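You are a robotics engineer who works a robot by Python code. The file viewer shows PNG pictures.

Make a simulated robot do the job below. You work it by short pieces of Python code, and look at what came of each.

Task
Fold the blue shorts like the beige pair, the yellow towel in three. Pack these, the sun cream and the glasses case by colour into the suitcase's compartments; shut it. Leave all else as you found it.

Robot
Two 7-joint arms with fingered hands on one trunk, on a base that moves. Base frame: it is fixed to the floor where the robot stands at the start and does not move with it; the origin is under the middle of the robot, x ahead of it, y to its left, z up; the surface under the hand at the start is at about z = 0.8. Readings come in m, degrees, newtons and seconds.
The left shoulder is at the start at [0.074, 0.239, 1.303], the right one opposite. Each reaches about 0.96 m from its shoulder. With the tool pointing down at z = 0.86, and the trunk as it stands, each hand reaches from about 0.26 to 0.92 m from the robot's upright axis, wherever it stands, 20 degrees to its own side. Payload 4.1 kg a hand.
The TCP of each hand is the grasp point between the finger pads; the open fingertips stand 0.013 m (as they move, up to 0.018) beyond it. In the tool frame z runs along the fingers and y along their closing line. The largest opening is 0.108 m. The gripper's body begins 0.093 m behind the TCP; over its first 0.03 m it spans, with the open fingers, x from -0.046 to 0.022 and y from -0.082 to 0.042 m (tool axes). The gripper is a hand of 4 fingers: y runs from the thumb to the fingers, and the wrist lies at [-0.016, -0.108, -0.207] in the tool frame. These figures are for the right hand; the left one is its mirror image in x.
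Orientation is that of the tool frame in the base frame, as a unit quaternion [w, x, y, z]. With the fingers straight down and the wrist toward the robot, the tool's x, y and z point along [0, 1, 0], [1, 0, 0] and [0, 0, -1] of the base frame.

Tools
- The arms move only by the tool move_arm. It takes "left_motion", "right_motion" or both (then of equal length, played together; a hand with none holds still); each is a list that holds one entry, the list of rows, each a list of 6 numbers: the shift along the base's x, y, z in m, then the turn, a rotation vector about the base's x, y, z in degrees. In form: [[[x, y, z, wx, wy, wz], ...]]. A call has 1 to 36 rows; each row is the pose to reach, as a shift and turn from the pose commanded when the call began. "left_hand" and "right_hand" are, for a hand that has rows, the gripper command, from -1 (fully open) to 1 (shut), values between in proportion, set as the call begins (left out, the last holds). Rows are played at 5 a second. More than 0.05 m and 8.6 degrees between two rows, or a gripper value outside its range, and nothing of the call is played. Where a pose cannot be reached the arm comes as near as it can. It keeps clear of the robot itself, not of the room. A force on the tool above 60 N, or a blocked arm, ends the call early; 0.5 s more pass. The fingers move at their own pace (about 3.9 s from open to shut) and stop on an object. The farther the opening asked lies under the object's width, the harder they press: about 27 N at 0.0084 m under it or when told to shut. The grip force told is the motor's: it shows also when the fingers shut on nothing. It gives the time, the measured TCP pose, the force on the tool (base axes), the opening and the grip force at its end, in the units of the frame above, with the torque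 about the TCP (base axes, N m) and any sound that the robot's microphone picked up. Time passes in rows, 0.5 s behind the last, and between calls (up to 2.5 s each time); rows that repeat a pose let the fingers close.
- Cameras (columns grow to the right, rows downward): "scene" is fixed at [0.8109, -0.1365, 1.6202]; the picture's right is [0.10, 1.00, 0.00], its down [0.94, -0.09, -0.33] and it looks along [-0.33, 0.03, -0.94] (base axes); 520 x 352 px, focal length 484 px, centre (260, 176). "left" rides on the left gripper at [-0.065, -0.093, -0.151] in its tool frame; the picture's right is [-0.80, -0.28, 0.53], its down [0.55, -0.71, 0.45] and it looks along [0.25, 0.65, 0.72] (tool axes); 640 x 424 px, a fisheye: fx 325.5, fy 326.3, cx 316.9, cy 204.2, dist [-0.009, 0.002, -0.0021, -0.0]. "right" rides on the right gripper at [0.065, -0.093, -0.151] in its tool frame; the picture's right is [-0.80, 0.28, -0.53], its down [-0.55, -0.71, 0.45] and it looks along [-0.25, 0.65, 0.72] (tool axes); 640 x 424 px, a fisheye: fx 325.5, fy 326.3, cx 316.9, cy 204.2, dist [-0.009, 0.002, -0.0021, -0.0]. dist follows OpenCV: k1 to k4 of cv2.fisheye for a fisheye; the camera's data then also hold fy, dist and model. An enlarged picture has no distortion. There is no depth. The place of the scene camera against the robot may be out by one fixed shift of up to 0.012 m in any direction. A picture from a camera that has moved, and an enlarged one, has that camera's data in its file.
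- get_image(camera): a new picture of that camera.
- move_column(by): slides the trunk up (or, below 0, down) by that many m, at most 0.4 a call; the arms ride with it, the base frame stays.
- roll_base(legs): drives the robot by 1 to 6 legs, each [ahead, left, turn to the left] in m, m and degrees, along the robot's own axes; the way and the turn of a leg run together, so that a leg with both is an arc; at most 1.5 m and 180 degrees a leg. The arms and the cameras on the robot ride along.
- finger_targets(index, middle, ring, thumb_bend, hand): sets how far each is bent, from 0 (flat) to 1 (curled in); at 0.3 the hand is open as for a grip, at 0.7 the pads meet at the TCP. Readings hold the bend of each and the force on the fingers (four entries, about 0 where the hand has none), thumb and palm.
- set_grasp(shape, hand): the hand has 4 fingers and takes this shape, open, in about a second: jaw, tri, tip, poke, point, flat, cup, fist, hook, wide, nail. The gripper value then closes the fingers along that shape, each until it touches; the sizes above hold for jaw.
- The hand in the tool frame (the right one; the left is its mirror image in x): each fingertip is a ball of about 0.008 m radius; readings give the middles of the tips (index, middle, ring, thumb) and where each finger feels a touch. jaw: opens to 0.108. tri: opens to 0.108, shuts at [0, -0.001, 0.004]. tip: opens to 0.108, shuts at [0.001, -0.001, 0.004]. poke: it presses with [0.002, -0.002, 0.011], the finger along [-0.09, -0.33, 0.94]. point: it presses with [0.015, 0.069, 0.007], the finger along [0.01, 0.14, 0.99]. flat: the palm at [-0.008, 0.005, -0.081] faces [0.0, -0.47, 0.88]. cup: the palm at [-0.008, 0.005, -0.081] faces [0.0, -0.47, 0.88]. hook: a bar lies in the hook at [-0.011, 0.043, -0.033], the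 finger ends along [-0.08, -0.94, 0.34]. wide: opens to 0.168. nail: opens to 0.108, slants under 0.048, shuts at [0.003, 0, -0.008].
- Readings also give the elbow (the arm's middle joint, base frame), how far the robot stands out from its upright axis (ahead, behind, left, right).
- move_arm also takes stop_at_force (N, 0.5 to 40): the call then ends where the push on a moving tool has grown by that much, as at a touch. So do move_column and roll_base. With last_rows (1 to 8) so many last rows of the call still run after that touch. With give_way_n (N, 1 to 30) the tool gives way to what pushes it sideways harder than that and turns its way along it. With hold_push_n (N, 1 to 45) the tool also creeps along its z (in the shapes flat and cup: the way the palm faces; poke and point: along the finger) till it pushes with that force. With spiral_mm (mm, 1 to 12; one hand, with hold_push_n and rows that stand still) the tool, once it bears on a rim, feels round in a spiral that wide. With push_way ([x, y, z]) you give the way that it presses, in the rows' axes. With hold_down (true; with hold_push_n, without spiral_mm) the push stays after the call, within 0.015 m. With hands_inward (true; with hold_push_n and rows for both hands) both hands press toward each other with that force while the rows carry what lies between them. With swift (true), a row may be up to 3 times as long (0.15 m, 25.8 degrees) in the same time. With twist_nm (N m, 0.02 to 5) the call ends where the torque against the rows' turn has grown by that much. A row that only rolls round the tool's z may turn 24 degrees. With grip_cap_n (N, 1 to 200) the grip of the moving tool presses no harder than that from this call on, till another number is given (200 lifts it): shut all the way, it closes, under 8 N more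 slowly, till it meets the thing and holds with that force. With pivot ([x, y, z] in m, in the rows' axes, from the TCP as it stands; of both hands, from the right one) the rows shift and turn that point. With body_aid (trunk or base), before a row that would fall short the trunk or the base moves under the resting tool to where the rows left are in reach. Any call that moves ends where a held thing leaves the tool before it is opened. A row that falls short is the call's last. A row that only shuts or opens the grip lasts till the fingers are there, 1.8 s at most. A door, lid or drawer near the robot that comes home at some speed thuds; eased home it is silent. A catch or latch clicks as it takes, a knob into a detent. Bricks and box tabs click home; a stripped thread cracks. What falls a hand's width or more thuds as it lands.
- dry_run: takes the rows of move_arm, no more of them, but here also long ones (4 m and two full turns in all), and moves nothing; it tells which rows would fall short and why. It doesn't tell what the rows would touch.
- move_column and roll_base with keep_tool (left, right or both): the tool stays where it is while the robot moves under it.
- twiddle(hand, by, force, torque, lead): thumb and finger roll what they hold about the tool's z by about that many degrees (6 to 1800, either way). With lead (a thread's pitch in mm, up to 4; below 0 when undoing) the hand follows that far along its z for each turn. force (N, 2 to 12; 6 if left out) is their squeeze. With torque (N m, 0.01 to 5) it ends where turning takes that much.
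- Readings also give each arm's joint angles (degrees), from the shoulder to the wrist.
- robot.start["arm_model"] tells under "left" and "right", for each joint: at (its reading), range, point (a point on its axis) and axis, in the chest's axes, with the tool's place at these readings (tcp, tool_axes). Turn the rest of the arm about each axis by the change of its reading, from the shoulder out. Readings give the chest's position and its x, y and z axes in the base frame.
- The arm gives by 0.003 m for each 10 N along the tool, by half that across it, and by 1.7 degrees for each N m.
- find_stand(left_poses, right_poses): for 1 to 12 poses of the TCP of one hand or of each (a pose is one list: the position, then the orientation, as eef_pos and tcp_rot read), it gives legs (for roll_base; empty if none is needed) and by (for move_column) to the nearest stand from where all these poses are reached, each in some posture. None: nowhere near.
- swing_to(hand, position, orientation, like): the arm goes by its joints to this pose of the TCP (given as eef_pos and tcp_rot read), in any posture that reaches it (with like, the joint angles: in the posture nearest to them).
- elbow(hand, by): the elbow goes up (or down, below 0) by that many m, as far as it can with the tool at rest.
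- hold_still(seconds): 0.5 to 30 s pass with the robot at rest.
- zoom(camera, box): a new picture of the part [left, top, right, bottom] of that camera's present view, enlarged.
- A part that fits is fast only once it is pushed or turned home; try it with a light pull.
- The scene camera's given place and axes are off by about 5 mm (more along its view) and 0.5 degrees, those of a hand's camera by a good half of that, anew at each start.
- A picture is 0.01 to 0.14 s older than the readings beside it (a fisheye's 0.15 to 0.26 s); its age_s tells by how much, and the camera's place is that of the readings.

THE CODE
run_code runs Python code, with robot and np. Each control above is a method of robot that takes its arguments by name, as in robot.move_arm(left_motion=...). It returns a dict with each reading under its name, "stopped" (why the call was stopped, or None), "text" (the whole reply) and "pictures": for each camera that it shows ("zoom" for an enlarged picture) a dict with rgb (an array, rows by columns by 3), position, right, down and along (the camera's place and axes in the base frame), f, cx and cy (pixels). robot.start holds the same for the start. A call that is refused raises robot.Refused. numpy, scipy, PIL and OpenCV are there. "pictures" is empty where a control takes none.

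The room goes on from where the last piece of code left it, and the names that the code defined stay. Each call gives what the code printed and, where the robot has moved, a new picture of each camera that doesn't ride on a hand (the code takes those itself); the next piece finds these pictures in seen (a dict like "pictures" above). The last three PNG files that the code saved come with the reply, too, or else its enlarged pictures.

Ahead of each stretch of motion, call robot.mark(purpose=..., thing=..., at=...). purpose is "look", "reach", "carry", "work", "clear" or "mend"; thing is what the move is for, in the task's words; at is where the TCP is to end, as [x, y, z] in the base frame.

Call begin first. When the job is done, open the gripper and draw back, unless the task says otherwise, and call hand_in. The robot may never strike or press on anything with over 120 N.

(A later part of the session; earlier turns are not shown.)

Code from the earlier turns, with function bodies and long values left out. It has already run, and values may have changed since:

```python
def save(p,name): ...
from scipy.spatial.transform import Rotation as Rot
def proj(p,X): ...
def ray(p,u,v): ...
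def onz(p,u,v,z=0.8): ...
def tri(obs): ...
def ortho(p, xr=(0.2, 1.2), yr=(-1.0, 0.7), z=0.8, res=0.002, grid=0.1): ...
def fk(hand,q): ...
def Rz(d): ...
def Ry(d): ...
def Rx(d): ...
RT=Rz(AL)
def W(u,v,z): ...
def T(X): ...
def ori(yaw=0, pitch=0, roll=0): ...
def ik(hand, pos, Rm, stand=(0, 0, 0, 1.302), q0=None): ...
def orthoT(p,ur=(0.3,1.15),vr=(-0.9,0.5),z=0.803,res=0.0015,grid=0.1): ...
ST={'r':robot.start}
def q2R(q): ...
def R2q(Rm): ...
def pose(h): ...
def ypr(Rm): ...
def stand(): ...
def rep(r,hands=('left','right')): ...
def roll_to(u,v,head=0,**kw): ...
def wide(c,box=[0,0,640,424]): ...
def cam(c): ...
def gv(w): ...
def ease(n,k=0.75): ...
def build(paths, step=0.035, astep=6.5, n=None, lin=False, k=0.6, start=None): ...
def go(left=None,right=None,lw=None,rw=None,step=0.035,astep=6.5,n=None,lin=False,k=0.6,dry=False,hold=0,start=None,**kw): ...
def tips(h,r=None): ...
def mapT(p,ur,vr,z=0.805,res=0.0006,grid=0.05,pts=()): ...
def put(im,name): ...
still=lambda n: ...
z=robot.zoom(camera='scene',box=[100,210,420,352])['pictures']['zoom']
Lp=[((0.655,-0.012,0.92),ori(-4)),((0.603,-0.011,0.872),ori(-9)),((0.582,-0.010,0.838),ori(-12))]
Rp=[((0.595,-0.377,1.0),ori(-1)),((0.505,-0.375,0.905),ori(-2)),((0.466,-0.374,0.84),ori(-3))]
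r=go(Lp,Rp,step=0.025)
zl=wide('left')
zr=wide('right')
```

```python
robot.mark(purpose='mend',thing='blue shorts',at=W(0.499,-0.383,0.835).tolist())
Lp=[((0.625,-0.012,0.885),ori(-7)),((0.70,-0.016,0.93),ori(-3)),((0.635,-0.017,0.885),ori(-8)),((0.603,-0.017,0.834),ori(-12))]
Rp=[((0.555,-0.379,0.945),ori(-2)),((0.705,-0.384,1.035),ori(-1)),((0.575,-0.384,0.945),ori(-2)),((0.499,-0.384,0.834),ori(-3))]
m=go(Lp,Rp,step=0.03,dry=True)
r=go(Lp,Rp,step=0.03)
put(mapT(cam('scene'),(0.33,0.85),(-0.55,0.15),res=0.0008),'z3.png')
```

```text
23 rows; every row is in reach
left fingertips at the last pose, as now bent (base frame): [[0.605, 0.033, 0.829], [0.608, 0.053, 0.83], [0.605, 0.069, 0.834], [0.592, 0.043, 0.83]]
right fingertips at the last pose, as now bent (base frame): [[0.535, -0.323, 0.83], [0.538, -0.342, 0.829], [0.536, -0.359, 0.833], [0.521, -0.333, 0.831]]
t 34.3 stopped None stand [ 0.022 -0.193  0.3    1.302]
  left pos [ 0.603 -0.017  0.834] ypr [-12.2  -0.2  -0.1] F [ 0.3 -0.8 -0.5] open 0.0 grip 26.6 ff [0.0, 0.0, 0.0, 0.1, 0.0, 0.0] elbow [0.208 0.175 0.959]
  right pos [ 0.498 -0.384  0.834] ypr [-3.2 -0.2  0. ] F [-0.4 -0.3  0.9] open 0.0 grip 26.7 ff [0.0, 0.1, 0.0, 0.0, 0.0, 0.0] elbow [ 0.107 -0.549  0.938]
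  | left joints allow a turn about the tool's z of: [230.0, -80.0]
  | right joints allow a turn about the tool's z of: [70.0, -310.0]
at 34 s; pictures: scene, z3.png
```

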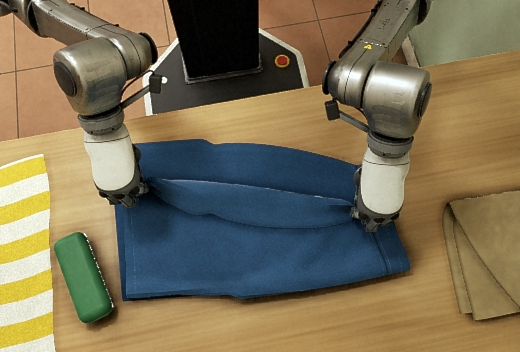

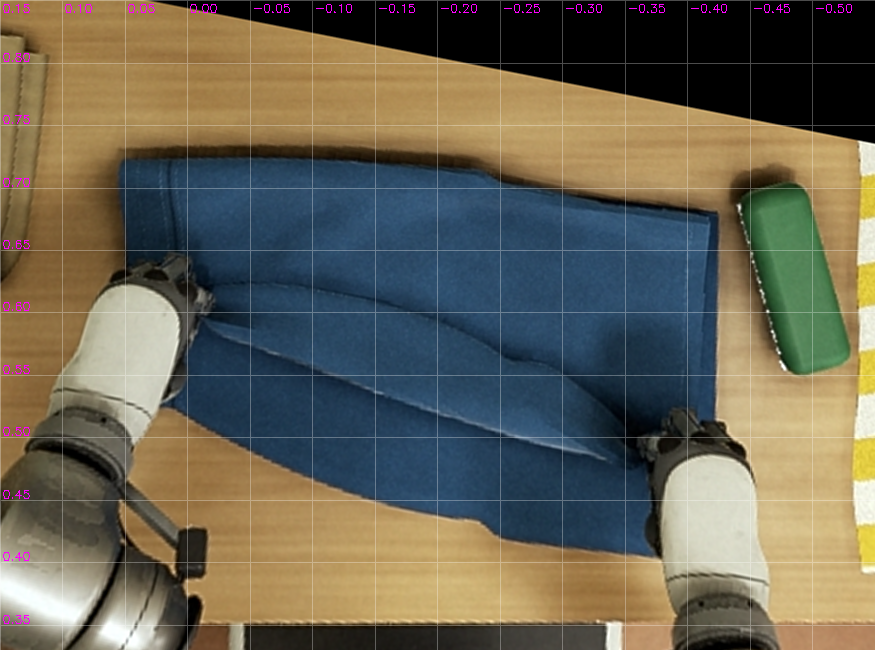

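```python
robot.mark(purpose='clear',thing='blue shorts',at=W(0.42,-0.384,0.84).tolist())
m=build({'left':[((0.53,-0.005,0.838),None)],'right':[((0.42,-0.384,0.838),None)]},n=8)
for k_ in m: m[k_][0]=[[0]*6]*4+m[k_][0]
r=rep(robot.move_arm(**m,left_hand=gv(0.045),right_hand=gv(0.045)))
put(mapT(cam('scene'),(0.33,0.85),(-0.55,0.15),res=0.0008),'z3.png')
zl=wide('left');zr=wide('right');save(zl,'z1.png');save(zr,'z2.png')
```

```text
t 38.2 stopped None stand [ 0.022 -0.193  0.3    1.302]
  left pos [ 0.53  -0.005  0.838] ypr [-12.2  -0.2  -0.1] F [ 0.2  0.5 -0.9] open 0.0448 grip 0.0 ff [0.0, 0.0, 0.0, 0.1, 0.0, 0.0] elbow [0.144 0.193 0.951]
  right pos [ 0.42  -0.384  0.839] ypr [-3.2 -0.   0. ] F [-0.9  0.1 -0.2] open 0.0457 grip 0.0 ff [0.0, 0.0, 0.1, 0.0, 0.0, 0.1] elbow [ 0.032 -0.555  0.944]
  | left joints allow a turn about the tool's z of: [290.0, -80.0]
  | right joints allow a turn about the tool's z of: [60.0, -320.0]
at 38 s; pictures: scene, z3.png, z1.png, z2.png
```

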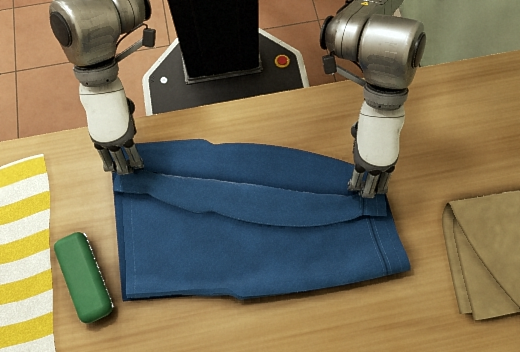

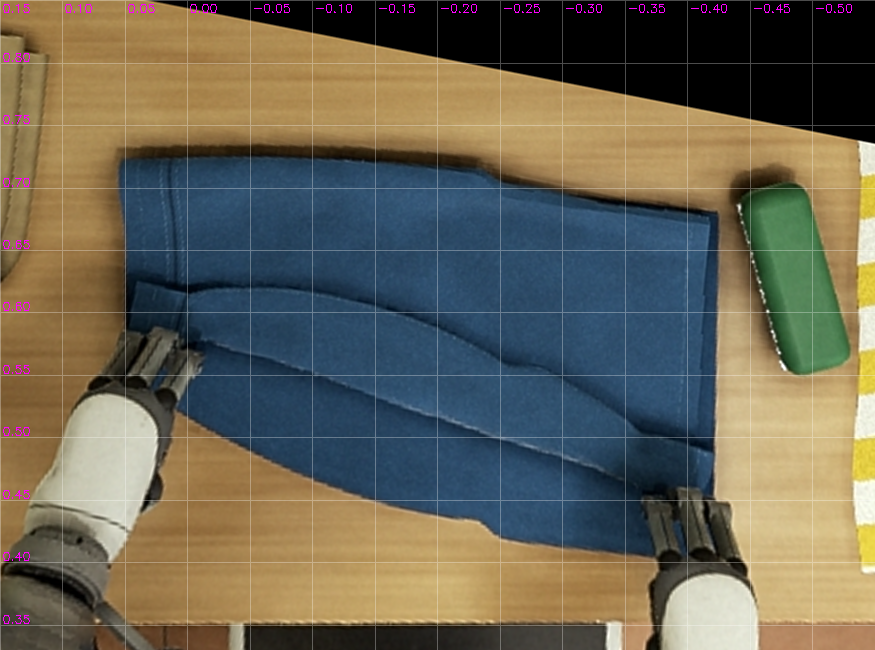

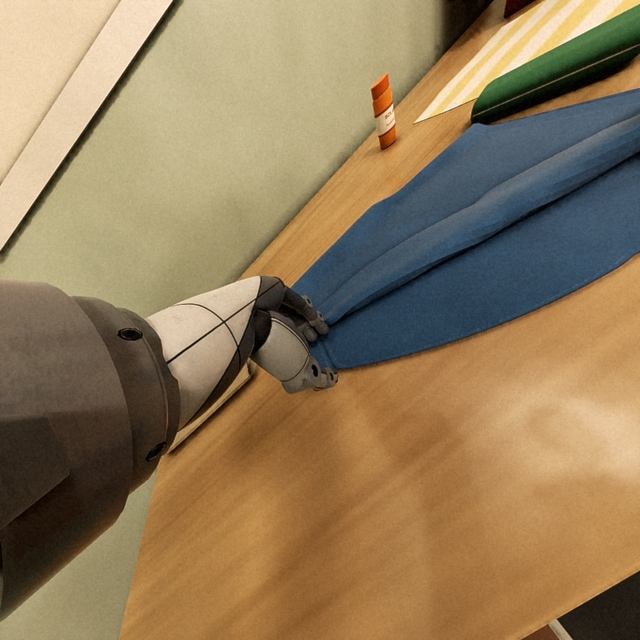

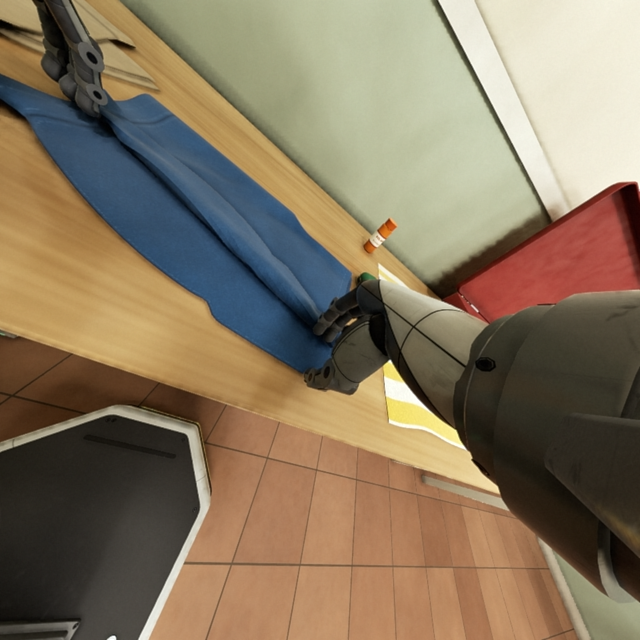

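```python
z1=robot.zoom(camera='left',box=[290,60,590,300])['pictures']['zoom']; save(z1,'z1.png')
z2=robot.zoom(camera='right',box=[10,0,330,300])['pictures']['zoom']; save(z2,'z2.png')
z3=robot.zoom(camera='scene',box=[100,130,420,310])['pictures']['zoom']; save(z3,'z3.png')
print(tips('left'),tips('right'))
```

```text
[[ 0.558 -0.02   0.832]
 [ 0.562 -0.001  0.834]
 [ 0.566  0.015  0.837]
 [ 0.5    0.004  0.835]] [[ 0.451 -0.377  0.835]
 [ 0.449 -0.395  0.834]
 [ 0.45  -0.414  0.838]
 [ 0.39  -0.386  0.836]]
at 38 s; pictures: z1.png, z2.png, z3.png
```

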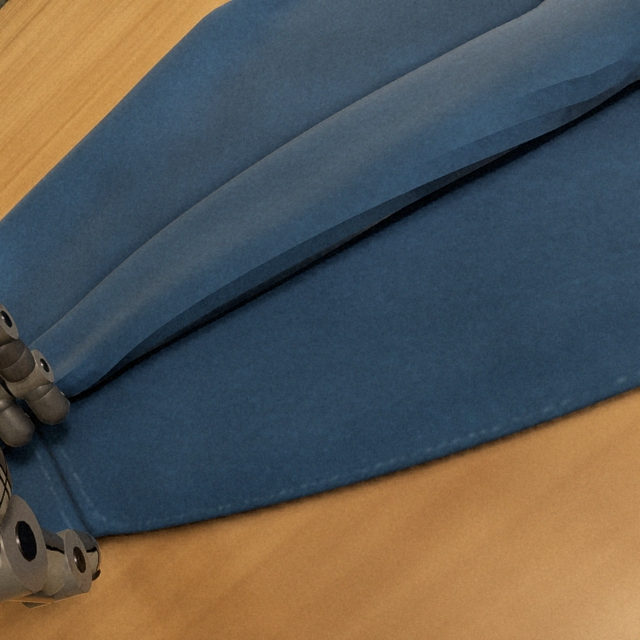

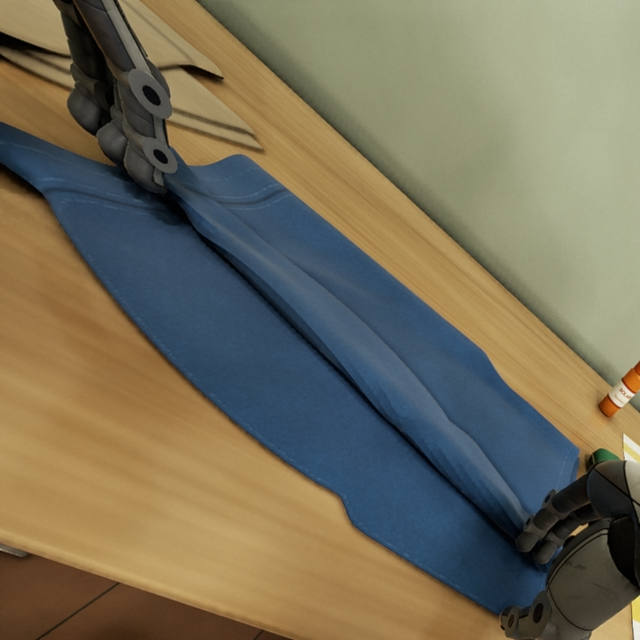

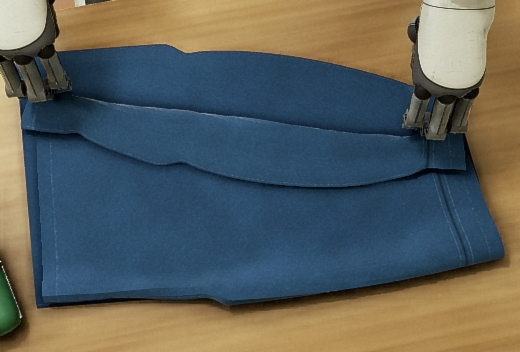

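```python
def at_tip(h,P_,Rm,idx=(0,1)):
    t=np.mean([ST['r'][h+'_fingertips'][i] for i in idx],axis=0); return np.array(P_)-Rm@t
RL=ori(-17,-15);RR=ori(-3,-15)
aL=at_tip('left',(0.637,-0.105,0.8155),RL); aR=at_tip('right',(0.567,-0.305,0.8155),RR)
Lp=[((0.555,-0.03,0.868),ori(-14,-6)),(aL+[-0.003,0.005,0.03],RL),(aL,RL)]
Rp=[((0.455,-0.36,0.868),ori(-3,-6)),(aR+[-0.003,-0.003,0.03],RR),(aR,RR)]
m=go(Lp,Rp,step=0.022,dry=True)
robot.mark(purpose='mend',thing='blue shorts',at=W(*aR).tolist())
r=go(Lp,Rp,step=0.022)
print(tips('left'),tips('right'))
z1=robot.zoom(camera='left',box=[230,150,430,350])['pictures']['zoom']
z2=robot.zoom(camera='right',box=[200,150,400,350])['pictures']['zoom']
put(np.hstack([z1['rgb'],z2['rgb']]).astype(np.uint8),'z1.png')
```

```text
9 rows; every row is in reach
left fingertips at the last pose, as now bent (base frame): [[0.642, -0.051, 0.816], [0.646, -0.033, 0.817], [0.651, -0.015, 0.819], [0.587, -0.028, 0.833]]
right fingertips at the last pose, as now bent (base frame): [[0.594, -0.238, 0.816], [0.595, -0.257, 0.816], [0.598, -0.275, 0.819], [0.537, -0.253, 0.832]]
t 40.7 stopped None stand [ 0.022 -0.193  0.3    1.303]
  left pos [ 0.61  -0.098  0.828] ypr [-17.2 -14.7  -0.2] F [-0.1  0.5 -0.7] open 0.0448 grip 0.1 ff [0.1, 0.1, 0.0, 0.1, 0.0, 0.0] elbow [0.287 0.117 0.978]
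  right pos [ 0.54  -0.303  0.827] ypr [ -2.8 -15.   -0. ] F [-0.5 -0.6  0.9] open 0.0457 grip 0.1 ff [0.0, 0.1, 0.1, 0.0, 0.1, 0.0] elbow [ 0.218 -0.493  0.945]
  | left joints allow a turn about the tool's z of: [130.0, -40.0]
  | right joints allow a turn about the tool's z of: [50.0, -240.0]
[[ 0.634 -0.115  0.815]
 [ 0.64  -0.096  0.817]
 [ 0.647 -0.081  0.819]
 [ 0.581 -0.086  0.833]] [[ 0.569 -0.296  0.816]
 [ 0.567 -0.314  0.815]
 [ 0.569 -0.333  0.818]
 [ 0.51  -0.305  0.832]]
at 41 s; pictures: scene, z1.png
```

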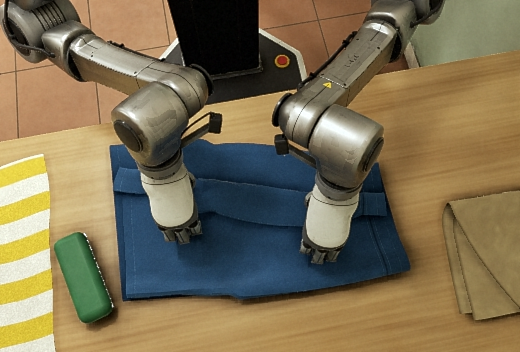

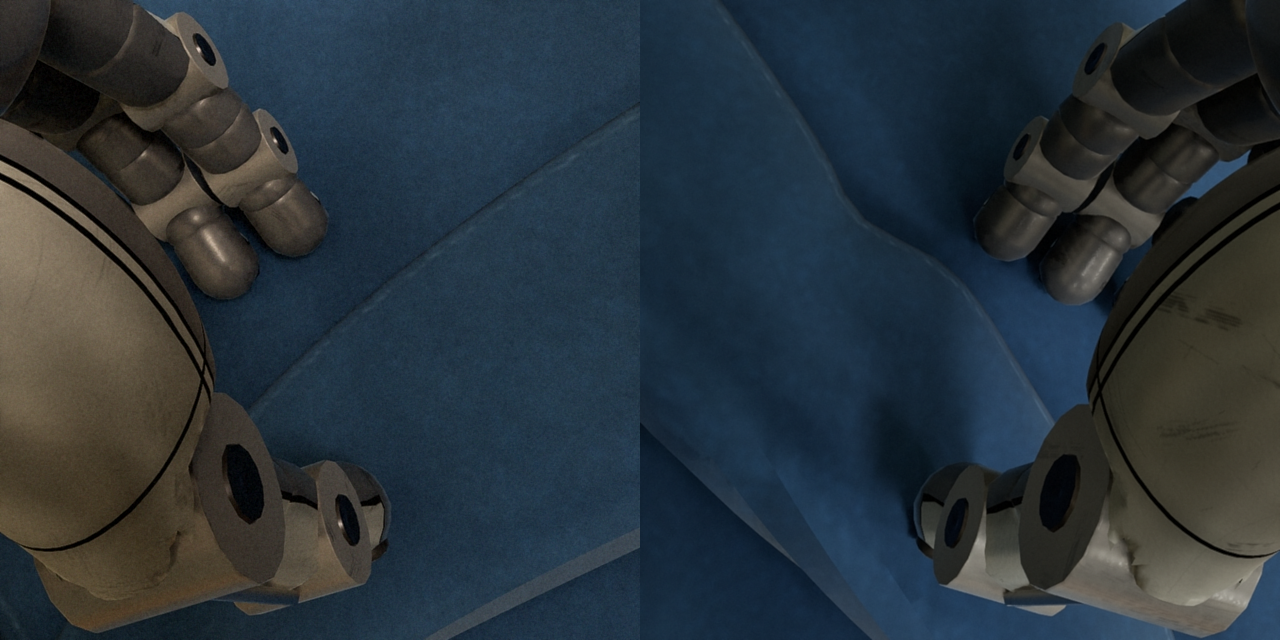

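```python
dv=np.array([-0.96,0.27,0])
robot.mark(purpose='mend',thing='blue shorts',at=W(*(aR+0.17*dv)).tolist())
r=go([(aL+0.07*dv,RL)],[(aR+0.07*dv,RR)],step=0.012,k=0.3)
z1=robot.zoom(camera='left',box=[230,150,430,350])['pictures']['zoom']
z2=robot.zoom(camera='right',box=[200,150,400,350])['pictures']['zoom']
put(np.hstack([z1['rgb'],z2['rgb']]).astype(np.uint8),'z1.png')
put(mapT(cam('scene'),(0.33,0.85),(-0.55,0.15),res=0.0008),'z3.png')
```

```text
t 42.5 stopped None stand [ 0.022 -0.193  0.3    1.303]
  left pos [ 0.542 -0.078  0.828] ypr [-16.7 -15.    0.3] F [ 1.   0.2 -0.4] open 0.0448 grip 0.1 ff [0.1, 0.0, 0.1, 0.0, 0.1, 0.0] elbow [0.232 0.142 0.958]
  right pos [ 0.471 -0.284  0.828] ypr [ -2.8 -14.9  -0. ] F [ 0.7 -0.8  0. ] open 0.0457 grip 0.0 ff [0.1, 0.0, 0.1, 0.1, 0.1, 0.0] elbow [ 0.167 -0.488  0.931]
  | left joints allow a turn about the tool's z of: [220.0, -40.0]
  | right joints allow a turn about the tool's z of: [40.0, -260.0]
at 43 s; pictures: scene, z1.png, z3.png
```

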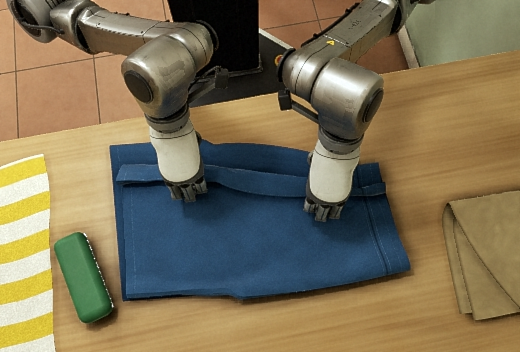

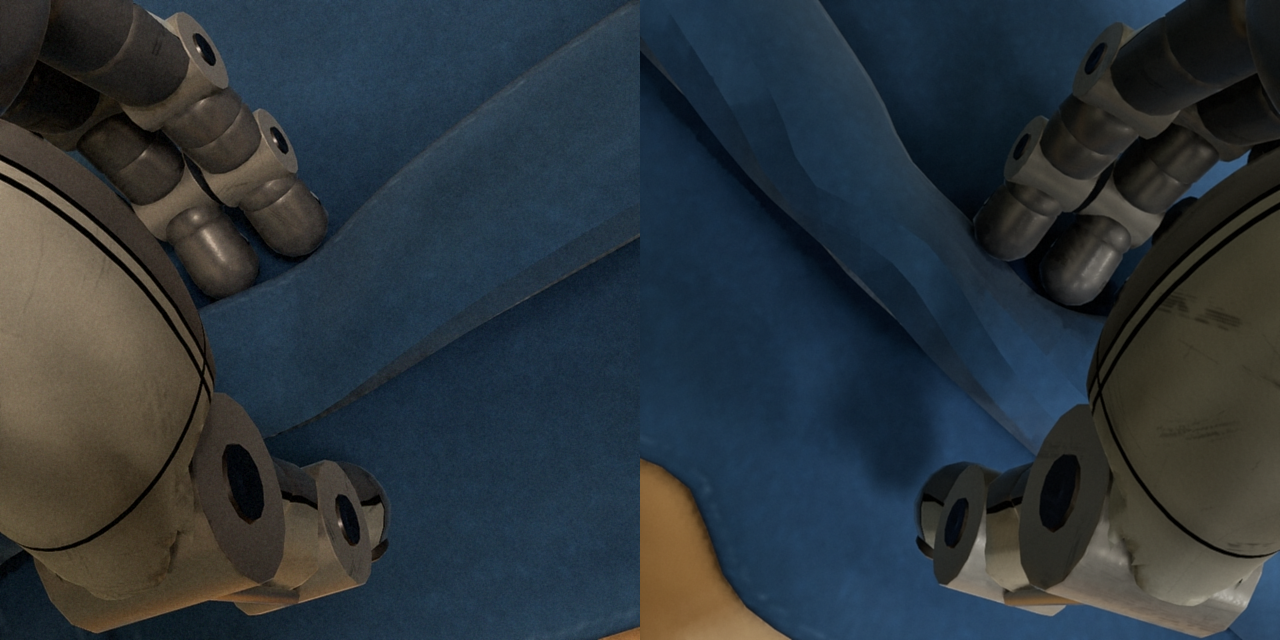

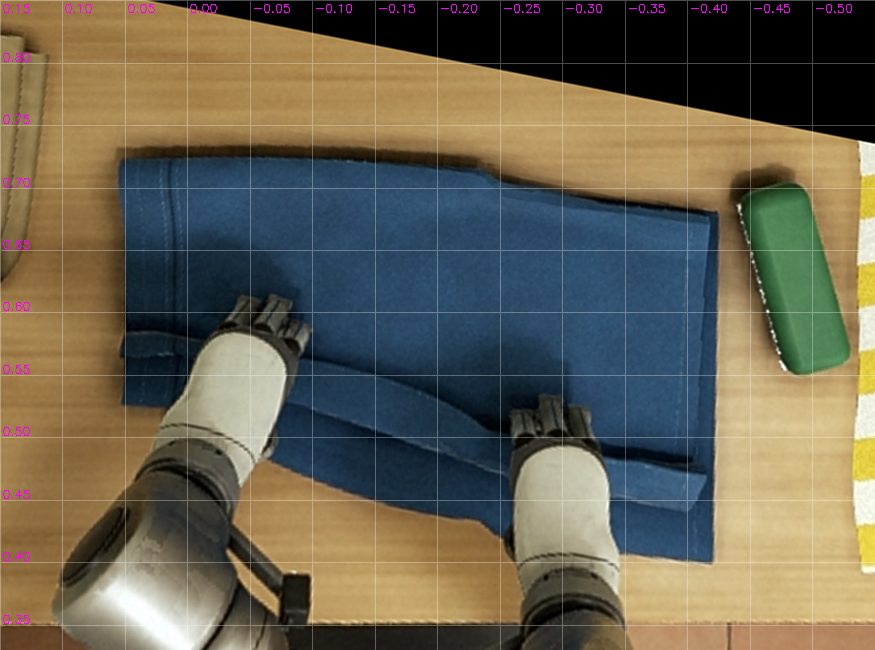

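```python
pl,_=pose('left');pr,_=pose('right')
r=go([((0.44,-0.075,0.828),RL)],[((0.372,-0.292,0.8275),RR)],step=0.014,k=0.3)
put(mapT(cam('scene'),(0.33,0.85),(-0.55,0.15),res=0.0008),'z3.png')
zl=wide('left');zr=wide('right');save(zl,'z1.png');save(zr,'z2.png')
```

```text
t 45.0 stopped None stand [ 0.022 -0.193  0.3    1.303]
  left pos [ 0.44  -0.075  0.828] ypr [-17.1 -14.7  -0.3] F [ 1.5  0.1 -0.4] open 0.0448 grip 0.1 ff [0.0, 0.0, 0.0, 0.0, 0.0, 0.1] elbow [0.15 0.16 0.94]
  right pos [ 0.372 -0.292  0.828] ypr [ -3.4 -15.   -0. ] F [ 0.5 -1.1  0. ] open 0.0454 grip 0.0 ff [0.1, 0.0, 0.0, 0.0, 0.0, 0.0] elbow [ 0.081 -0.507  0.927]
  | left joints allow a turn about the tool's z of: [250.0, -50.0]
  | right joints allow a turn about the tool's z of: [40.0, -330.0]
at 45 s; pictures: scene, z3.png, z1.png, z2.png
```

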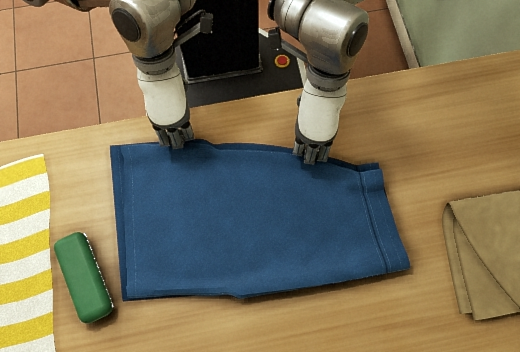

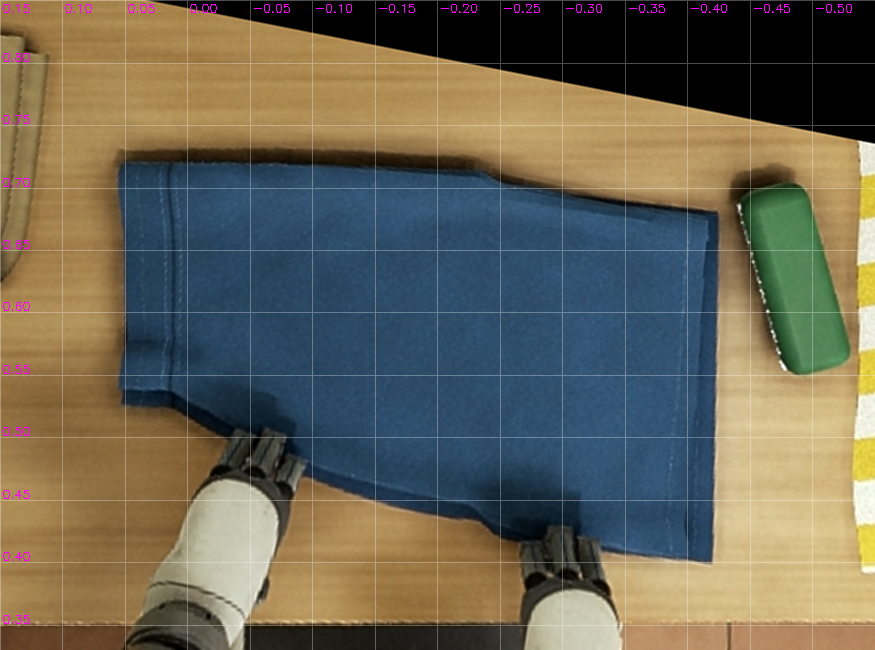

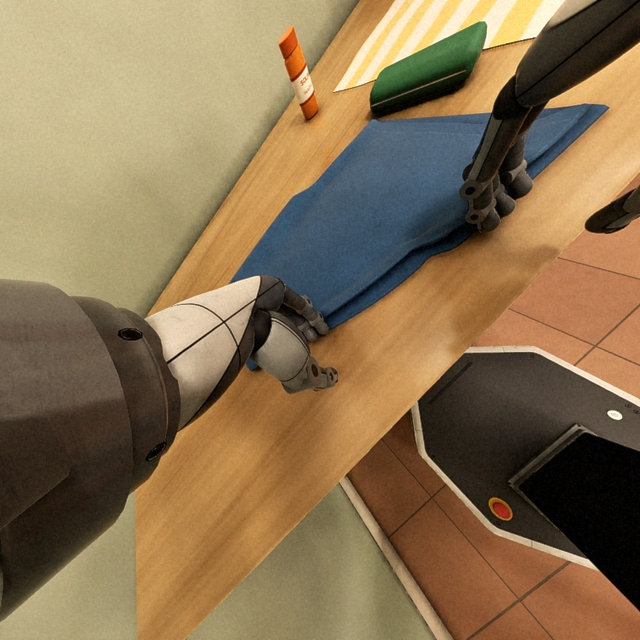

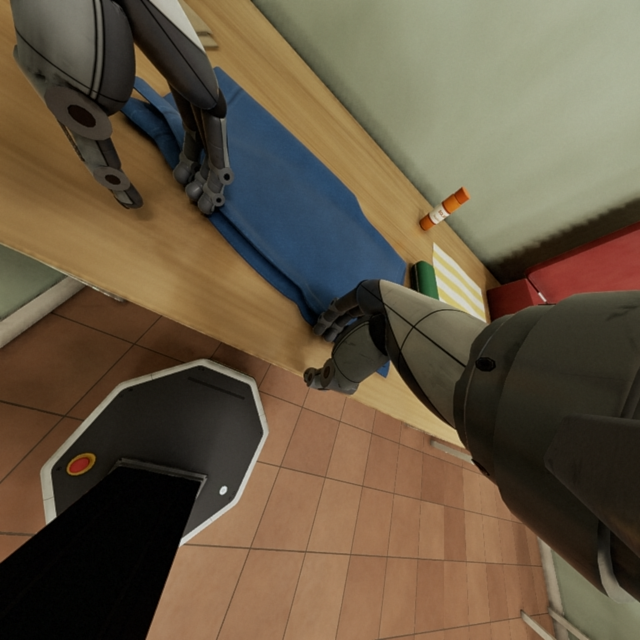

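```python
z1=robot.zoom(camera='left',box=[320,110,580,250])['pictures']['zoom']; save(z1,'z1.png')
z2=robot.zoom(camera='right',box=[60,0,300,230])['pictures']['zoom']; save(z2,'z2.png')
z3=robot.zoom(camera='scene',box=[200,120,420,230])['pictures']['zoom']; save(z3,'z3.png')
```

```text
at 45 s; pictures: z1.png, z2.png, z3.png
```

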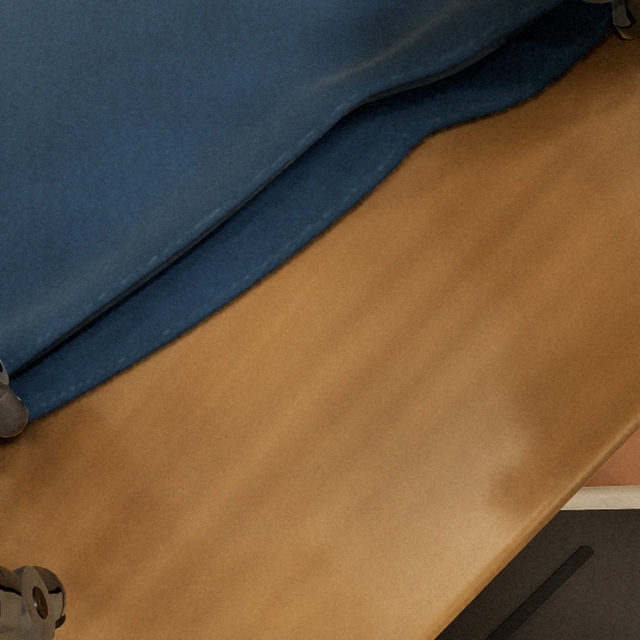

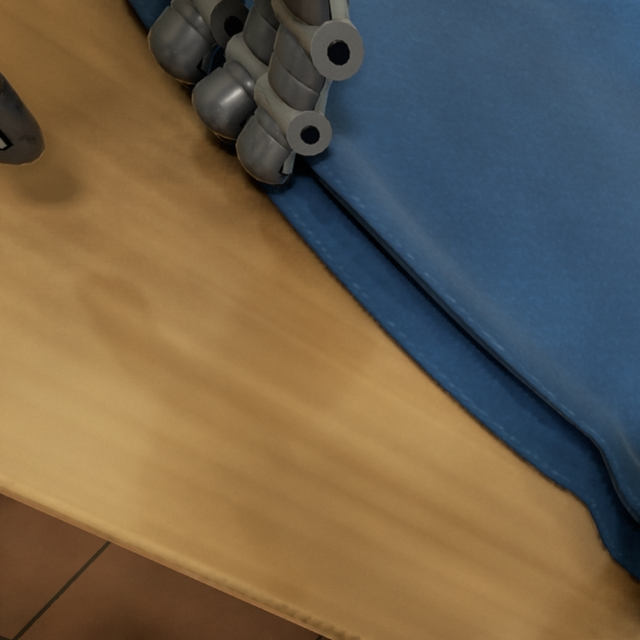

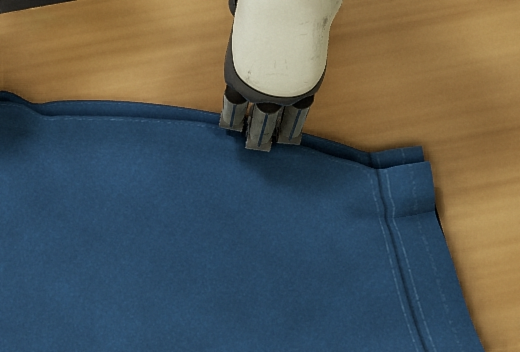

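```python
Lp=[((0.50,-0.02,0.875),ori(-35,-8)),((0.65,0.03,0.885),ori(-75,0)),((0.68,0.022,0.855),ori(-90,0))]
Rp=[((0.41,-0.26,0.875),ori(22,-8)),((0.52,-0.06,0.885),ori(72,0)),((0.555,0.022,0.855),ori(90,0))]
m=go(Lp,Rp,step=0.04,astep=7.5,dry=True)
def dry_long(paths):
    m={}
    for h,w in paths.items():
        p0,Rm0=pose(h)
        m[h+'_motion']=[[np.r_[RT@(np.array(p)-p0),RT@Rot.from_matrix(Rm@Rm0.T).as_rotvec(degrees=True)].round(4).tolist() for p,Rm in w]]
    r=robot.dry_run(**m); print(r['text'].split('\n')[0])
fold=lambda u,y:[((u,v,z),ori(y)) for v,z in [(0.022,0.815),(0.07,0.84),(-0.03,0.95),(-0.15,1.0),(-0.26,0.92),(-0.31,0.84),(-0.38,0.83)]]
dry_long({'left':Lp+fold(0.68,-90),'right':Rp+fold(0.555,90)})
```

```text
16 rows; every row is in reach
left fingertips at the last pose, as now bent (base frame): [[0.669, 0.058, 0.85], [0.688, 0.06, 0.851], [0.706, 0.061, 0.854], [0.675, 0.12, 0.852]]
right fingertips at the last pose, as now bent (base frame): [[0.539, 0.106, 0.85], [0.558, 0.108, 0.85], [0.575, 0.111, 0.854], [0.557, 0.048, 0.851]]
every row is in reach
at 45 s; pictures: scene
```

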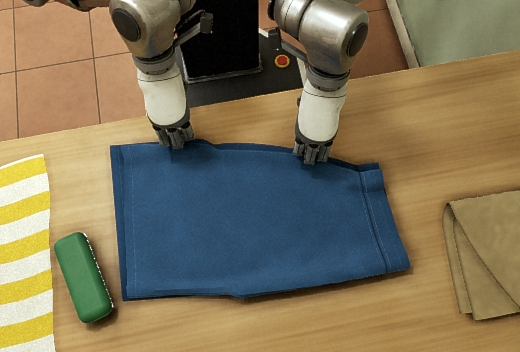

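```python
Lp=[((0.443,-0.068,0.856),ori(-21,-13))]+[((0.51,-0.02,0.885),ori(-40,-8))]+Lp[1:]
Rp=[((0.373,-0.287,0.856),ori(2,-13))]+[((0.42,-0.24,0.885),ori(27,-8))]+Rp[1:]
robot.mark(purpose='reach',thing='blue shorts',at=W(0.555,0.022,0.82).tolist())
r=go(Lp,Rp,step=0.04,astep=7.5,lw=0.048,rw=0.048)
zl=wide('left');zr=wide('right')
pts=np.vstack([tips('left'),tips('right')])
put(np.hstack([mapT(zl,(0.45,0.8),(-0.12,0.18),z=0.808,res=0.0005,pts=pts),mapT(zr,(0.45,0.8),(-0.12,0.18),z=0.808,res=0.0005,pts=pts)]),'z1.png')
put(np.hstack([zl['rgb'],zr['rgb']]).astype(np.uint8),'z2.png')
```

```text
t 48.8 stopped None stand [ 0.022 -0.193  0.3    1.302]
  left pos [0.68  0.022 0.855] ypr [-90.   -0.1   0. ] F [ 0.7 -0.1  0.2] open 0.0468 grip 0.1 ff [0.0, 0.0, 0.0, 0.2, 0.1, 0.1] elbow [0.361 0.22  1.082]
  right pos [0.555 0.022 0.855] ypr [90.1 -0.3  0.4] F [ 0.3 -0.8  0.9] open 0.0479 grip 0.1 ff [0.0, 0.0, 0.0, 0.0, 0.0, 0.0] elbow [ 0.391 -0.38   1.056]
  | left joints allow a turn about the tool's z of: [120.0, -70.0]
  | right joints allow a turn about the tool's z of: [60.0, -50.0]
at 49 s; pictures: scene, z1.png, z2.png
```

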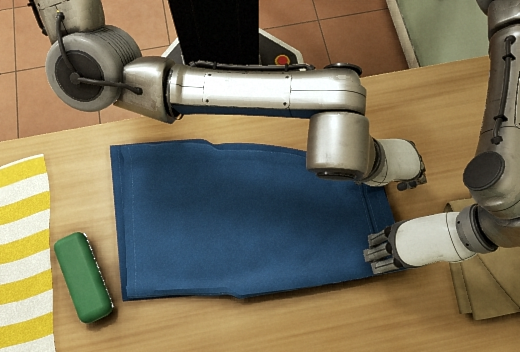

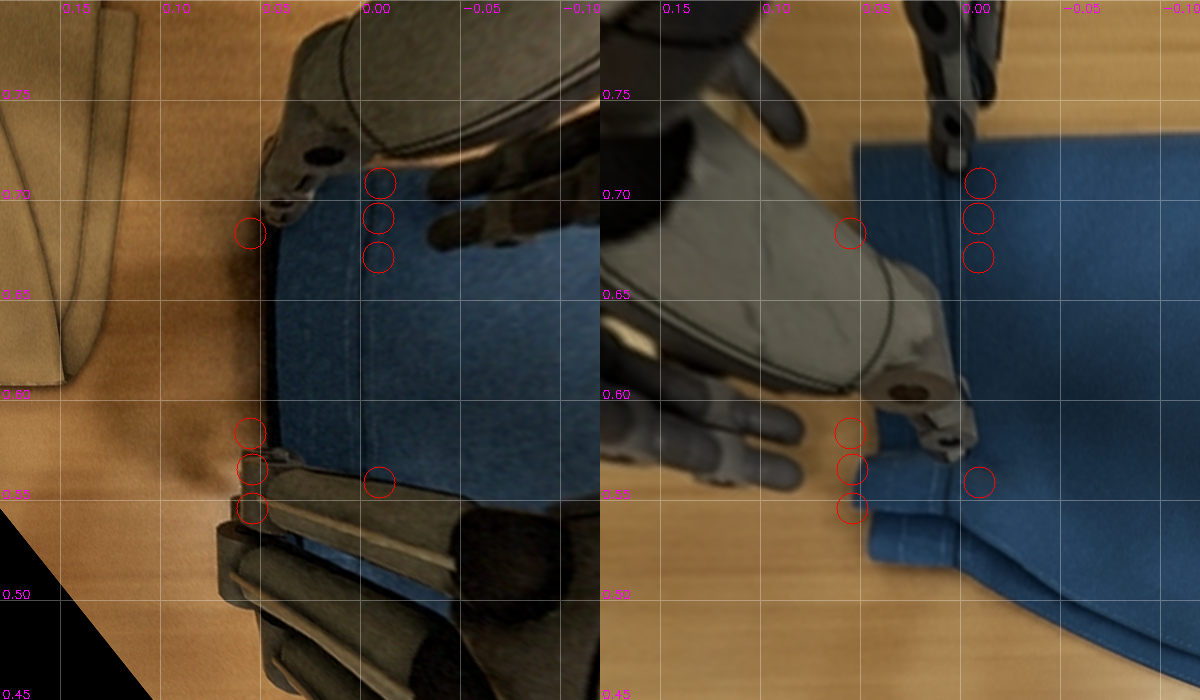

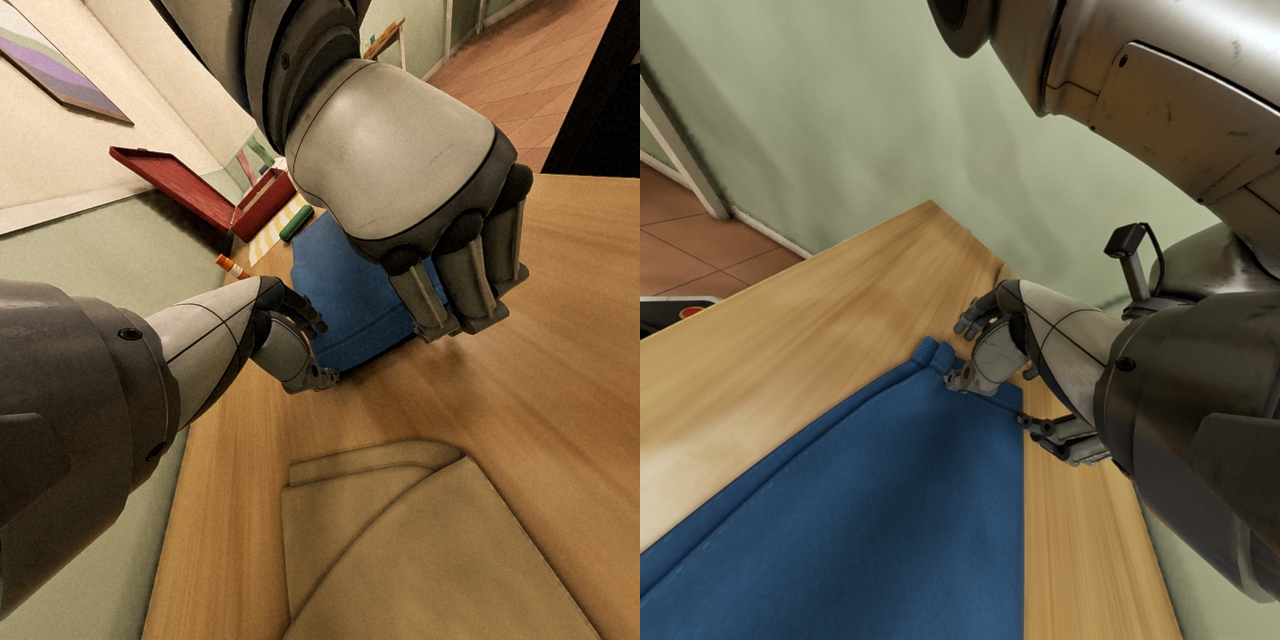

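```python
z1=robot.zoom(camera='left',box=[330,190,530,350])['pictures']['zoom']
z2=robot.zoom(camera='right',box=[190,200,390,400])['pictures']['zoom']
put(np.hstack([z1['rgb'],z2['rgb']]).astype(np.uint8),'z1.png')
robot.mark(purpose='reach',thing='blue shorts',at=W(0.563,0.012,0.816).tolist())
r=go([((0.682,0.012,0.822),ori(-90))],[((0.563,0.011,0.822),ori(90))],step=0.012)
r=rep(robot.move_arm(left_motion=still(7),right_motion=still(7),hold_push_n=8))
print(tips('left'),tips('right'))
z1=robot.zoom(camera='left',box=[250,170,450,370])['pictures']['zoom']
z2=robot.zoom(camera='right',box=[190,170,390,370])['pictures']['zoom']
put(np.hstack([z1['rgb'],z2['rgb']]).astype(np.uint8),'z2.png')
```

```text
t 50.8 stopped None stand [ 0.022 -0.193  0.3    1.302]
  left pos [0.682 0.011 0.822] ypr [-89.9  -0.1   0. ] F [1.4 0.8 0.3] open 0.047 grip 0.1 ff [0.0, 0.1, 0.0, 0.0, 0.1, 0.0] elbow [0.363 0.203 1.072]
  right pos [0.563 0.01  0.822] ypr [90.   0.1 -0.1] F [ 0.4 -1.1  0.6] open 0.0479 grip 0.2 ff [0.0, 0.0, 0.0, 0.0, 0.0, 0.1] elbow [ 0.384 -0.384  1.048]
  | left joints allow a turn about the tool's z of: [50.0, -70.0]
  | right joints allow a turn about the tool's z of: [60.0, -50.0]
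t 52.7 stopped None stand [ 0.022 -0.193  0.3    1.302]
  left pos [0.682 0.011 0.816] ypr [-89.9   0.4   0.2] F [0.8 1.1 7.9] open 0.047 grip 0.1 ff [0.1, 0.1, 0.0, 0.0, 0.0, 0.1] elbow [0.364 0.2   1.071]
  right pos [0.563 0.011 0.815] ypr [90.1 -0.4 -0.3] F [ 0.1 -1.7  9. ] open 0.0475 grip 0.1 ff [0.1, 0.0, 0.1, 0.0, 0.0, 0.0] elbow [ 0.383 -0.38   1.048]
  | left joints allow a turn about the tool's z of: [50.0, -70.0]
  | right joints allow a turn about the tool's z of: [60.0, -50.0]
[[ 0.673 -0.02   0.812]
 [ 0.693 -0.02   0.813]
 [ 0.71  -0.02   0.817]
 [ 0.685  0.044  0.813]] [[ 0.554  0.042  0.811]
 [ 0.574  0.042  0.811]
 [ 0.591  0.043  0.815]
 [ 0.566 -0.021  0.813]]
at 53 s; pictures: scene, z1.png, z2.png
```

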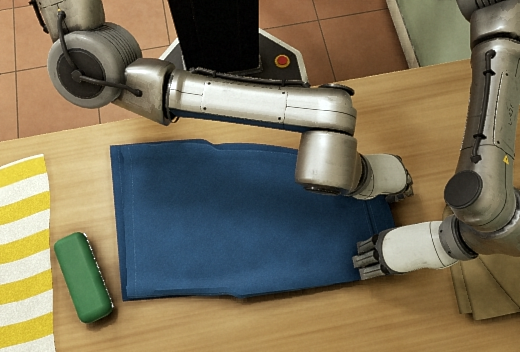

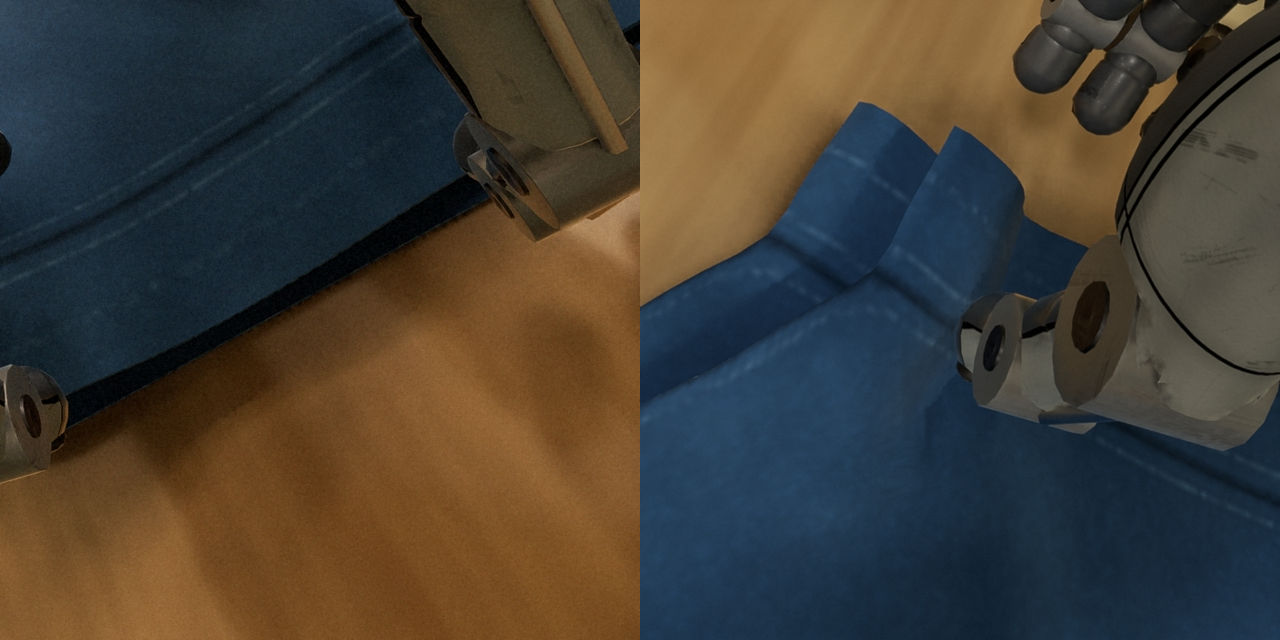

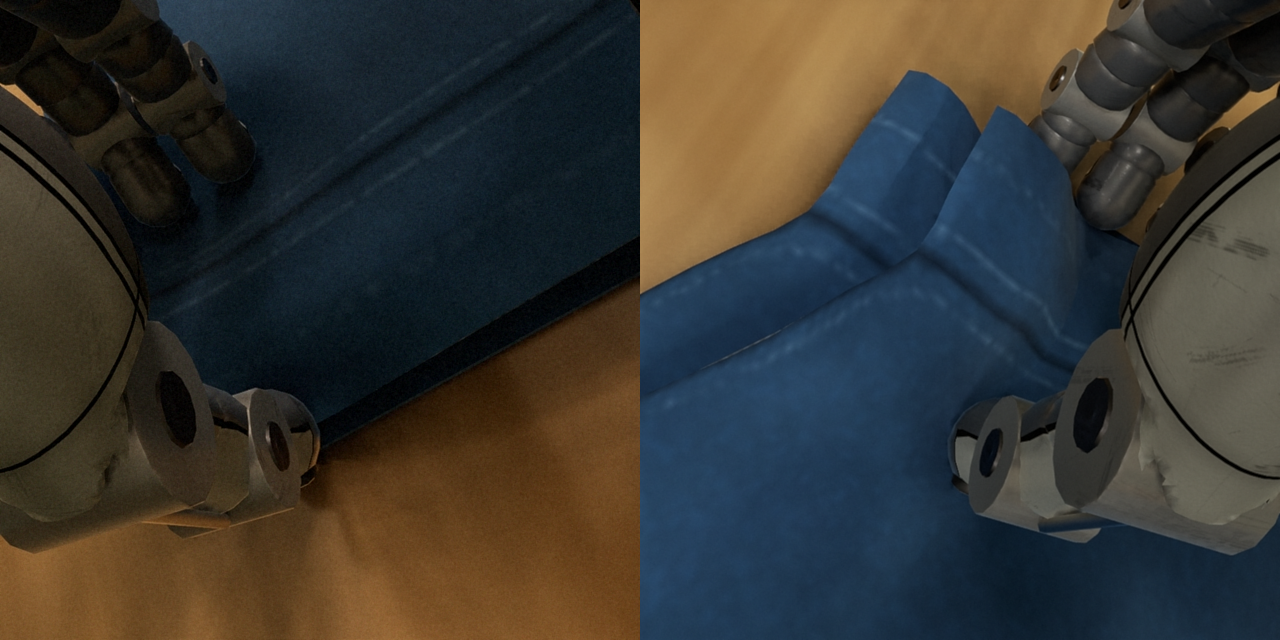

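```python
robot.mark(purpose='work',thing='blue shorts',at=W(0.563,0.011,0.815).tolist())
r=rep(robot.move_arm(left_motion=still(8),right_motion=still(8),left_hand=1,right_hand=1,hold_push_n=8))
z1=robot.zoom(camera='left',box=[250,130,490,370])['pictures']['zoom']
z2=robot.zoom(camera='right',box=[170,150,390,370])['pictures']['zoom']
put(np.hstack([z1['rgb'],z2['rgb']]).astype(np.uint8),'z2.png')
put(mapT(cam('scene'),(0.33,0.85),(-0.55,0.15),res=0.0008),'z3.png')
```

```text
t 57.0 stopped None stand [ 0.022 -0.193  0.3    1.302]
  left pos [0.682 0.011 0.817] ypr [-89.9   0.1   0.1] F [ 0.1 -0.2  8.5] open 0.0119 grip 27.5 ff [0.0, 0.1, 0.0, 0.0, 0.1, 0.1] elbow [0.364 0.2   1.071]
  right pos [0.564 0.011 0.815] ypr [90.1 -0.2 -0.3] F [ 1.2 -2.8  8.1] open 0.0 grip 27.1 ff [0.1, 0.0, 0.1, 0.0, 0.0, 0.1] elbow [ 0.382 -0.38   1.047]
  | left joints allow a turn about the tool's z of: [50.0, -70.0]
  | right joints allow a turn about the tool's z of: [60.0, -50.0]
at 57 s; pictures: scene, z2.png, z3.png
```

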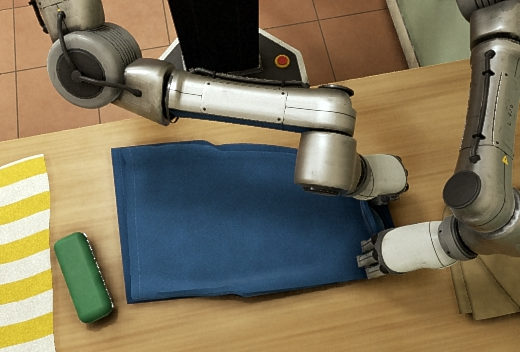

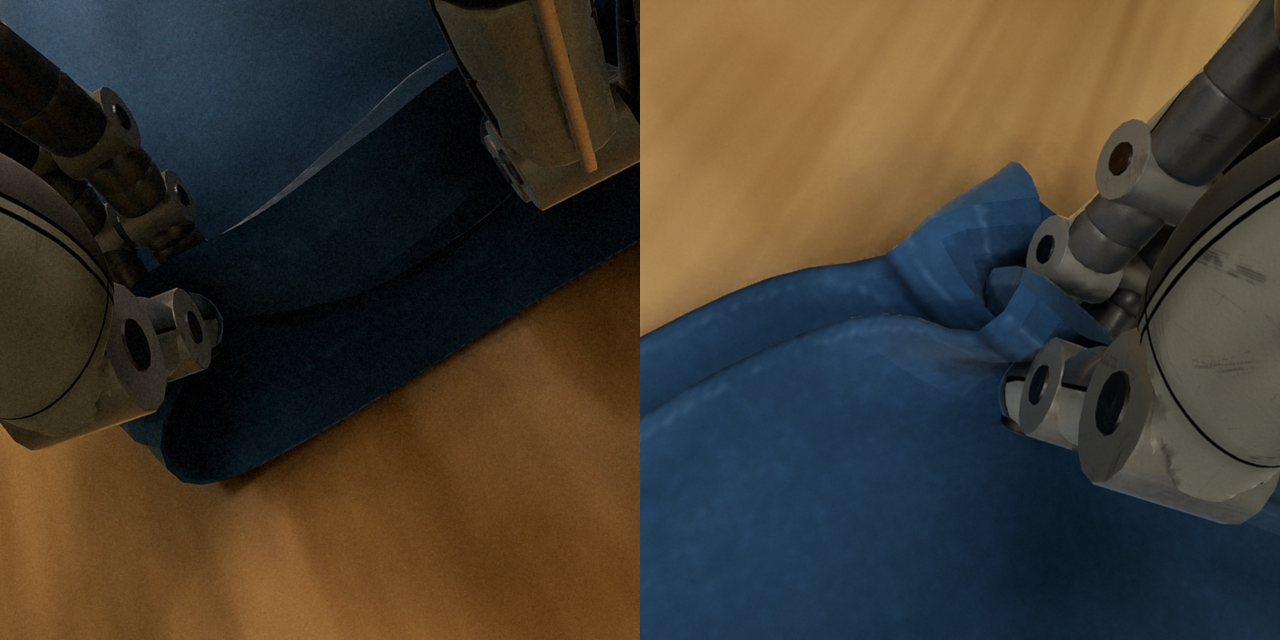

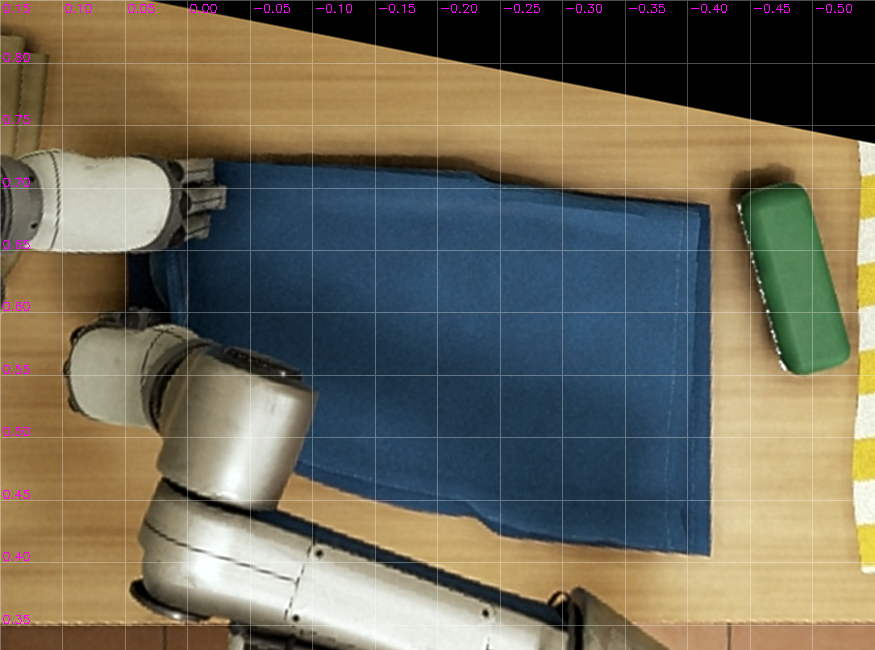

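```python
robot.mark(purpose='work',thing='blue shorts',at=W(0.563,0.011,0.85).tolist())
r=go([((0.682,0.011,0.85),ori(-90))],[((0.563,0.011,0.85),ori(90))],step=0.012)
z1=robot.zoom(camera='left',box=[250,130,550,424])['pictures']['zoom']
z2=robot.zoom(camera='right',box=[130,150,390,410])['pictures']['zoom']
put(np.hstack([z1['rgb'],z2['rgb']]).astype(np.uint8),'z2.png')
z3=robot.zoom(camera='scene',box=[290,130,450,290])['pictures']['zoom']; save(z3,'z3.png')
```

```text
t 58.3 stopped None stand [ 0.022 -0.193  0.3    1.302]
  left pos [0.682 0.012 0.847] ypr [-89.9  -0.1   0. ] F [-0.4 -0.2 -0.9] open 0.0101 grip 26.4 ff [0.0, 0.1, 0.1, 0.1, 0.0, 0.1] elbow [0.363 0.212 1.078]
  right pos [0.563 0.011 0.846] ypr [90.   0.6  0.3] F [ 1.1 -1.9 -0.1] open 0.0 grip 27.5 ff [0.0, 0.0, 0.1, 0.0, 0.0, 0.0] elbow [ 0.389 -0.389  1.053]
  | left joints allow a turn about the tool's z of: [70.0, -70.0]
  | right joints allow a turn about the tool's z of: [60.0, -50.0]
at 58 s; pictures: scene, z2.png, z3.png
```

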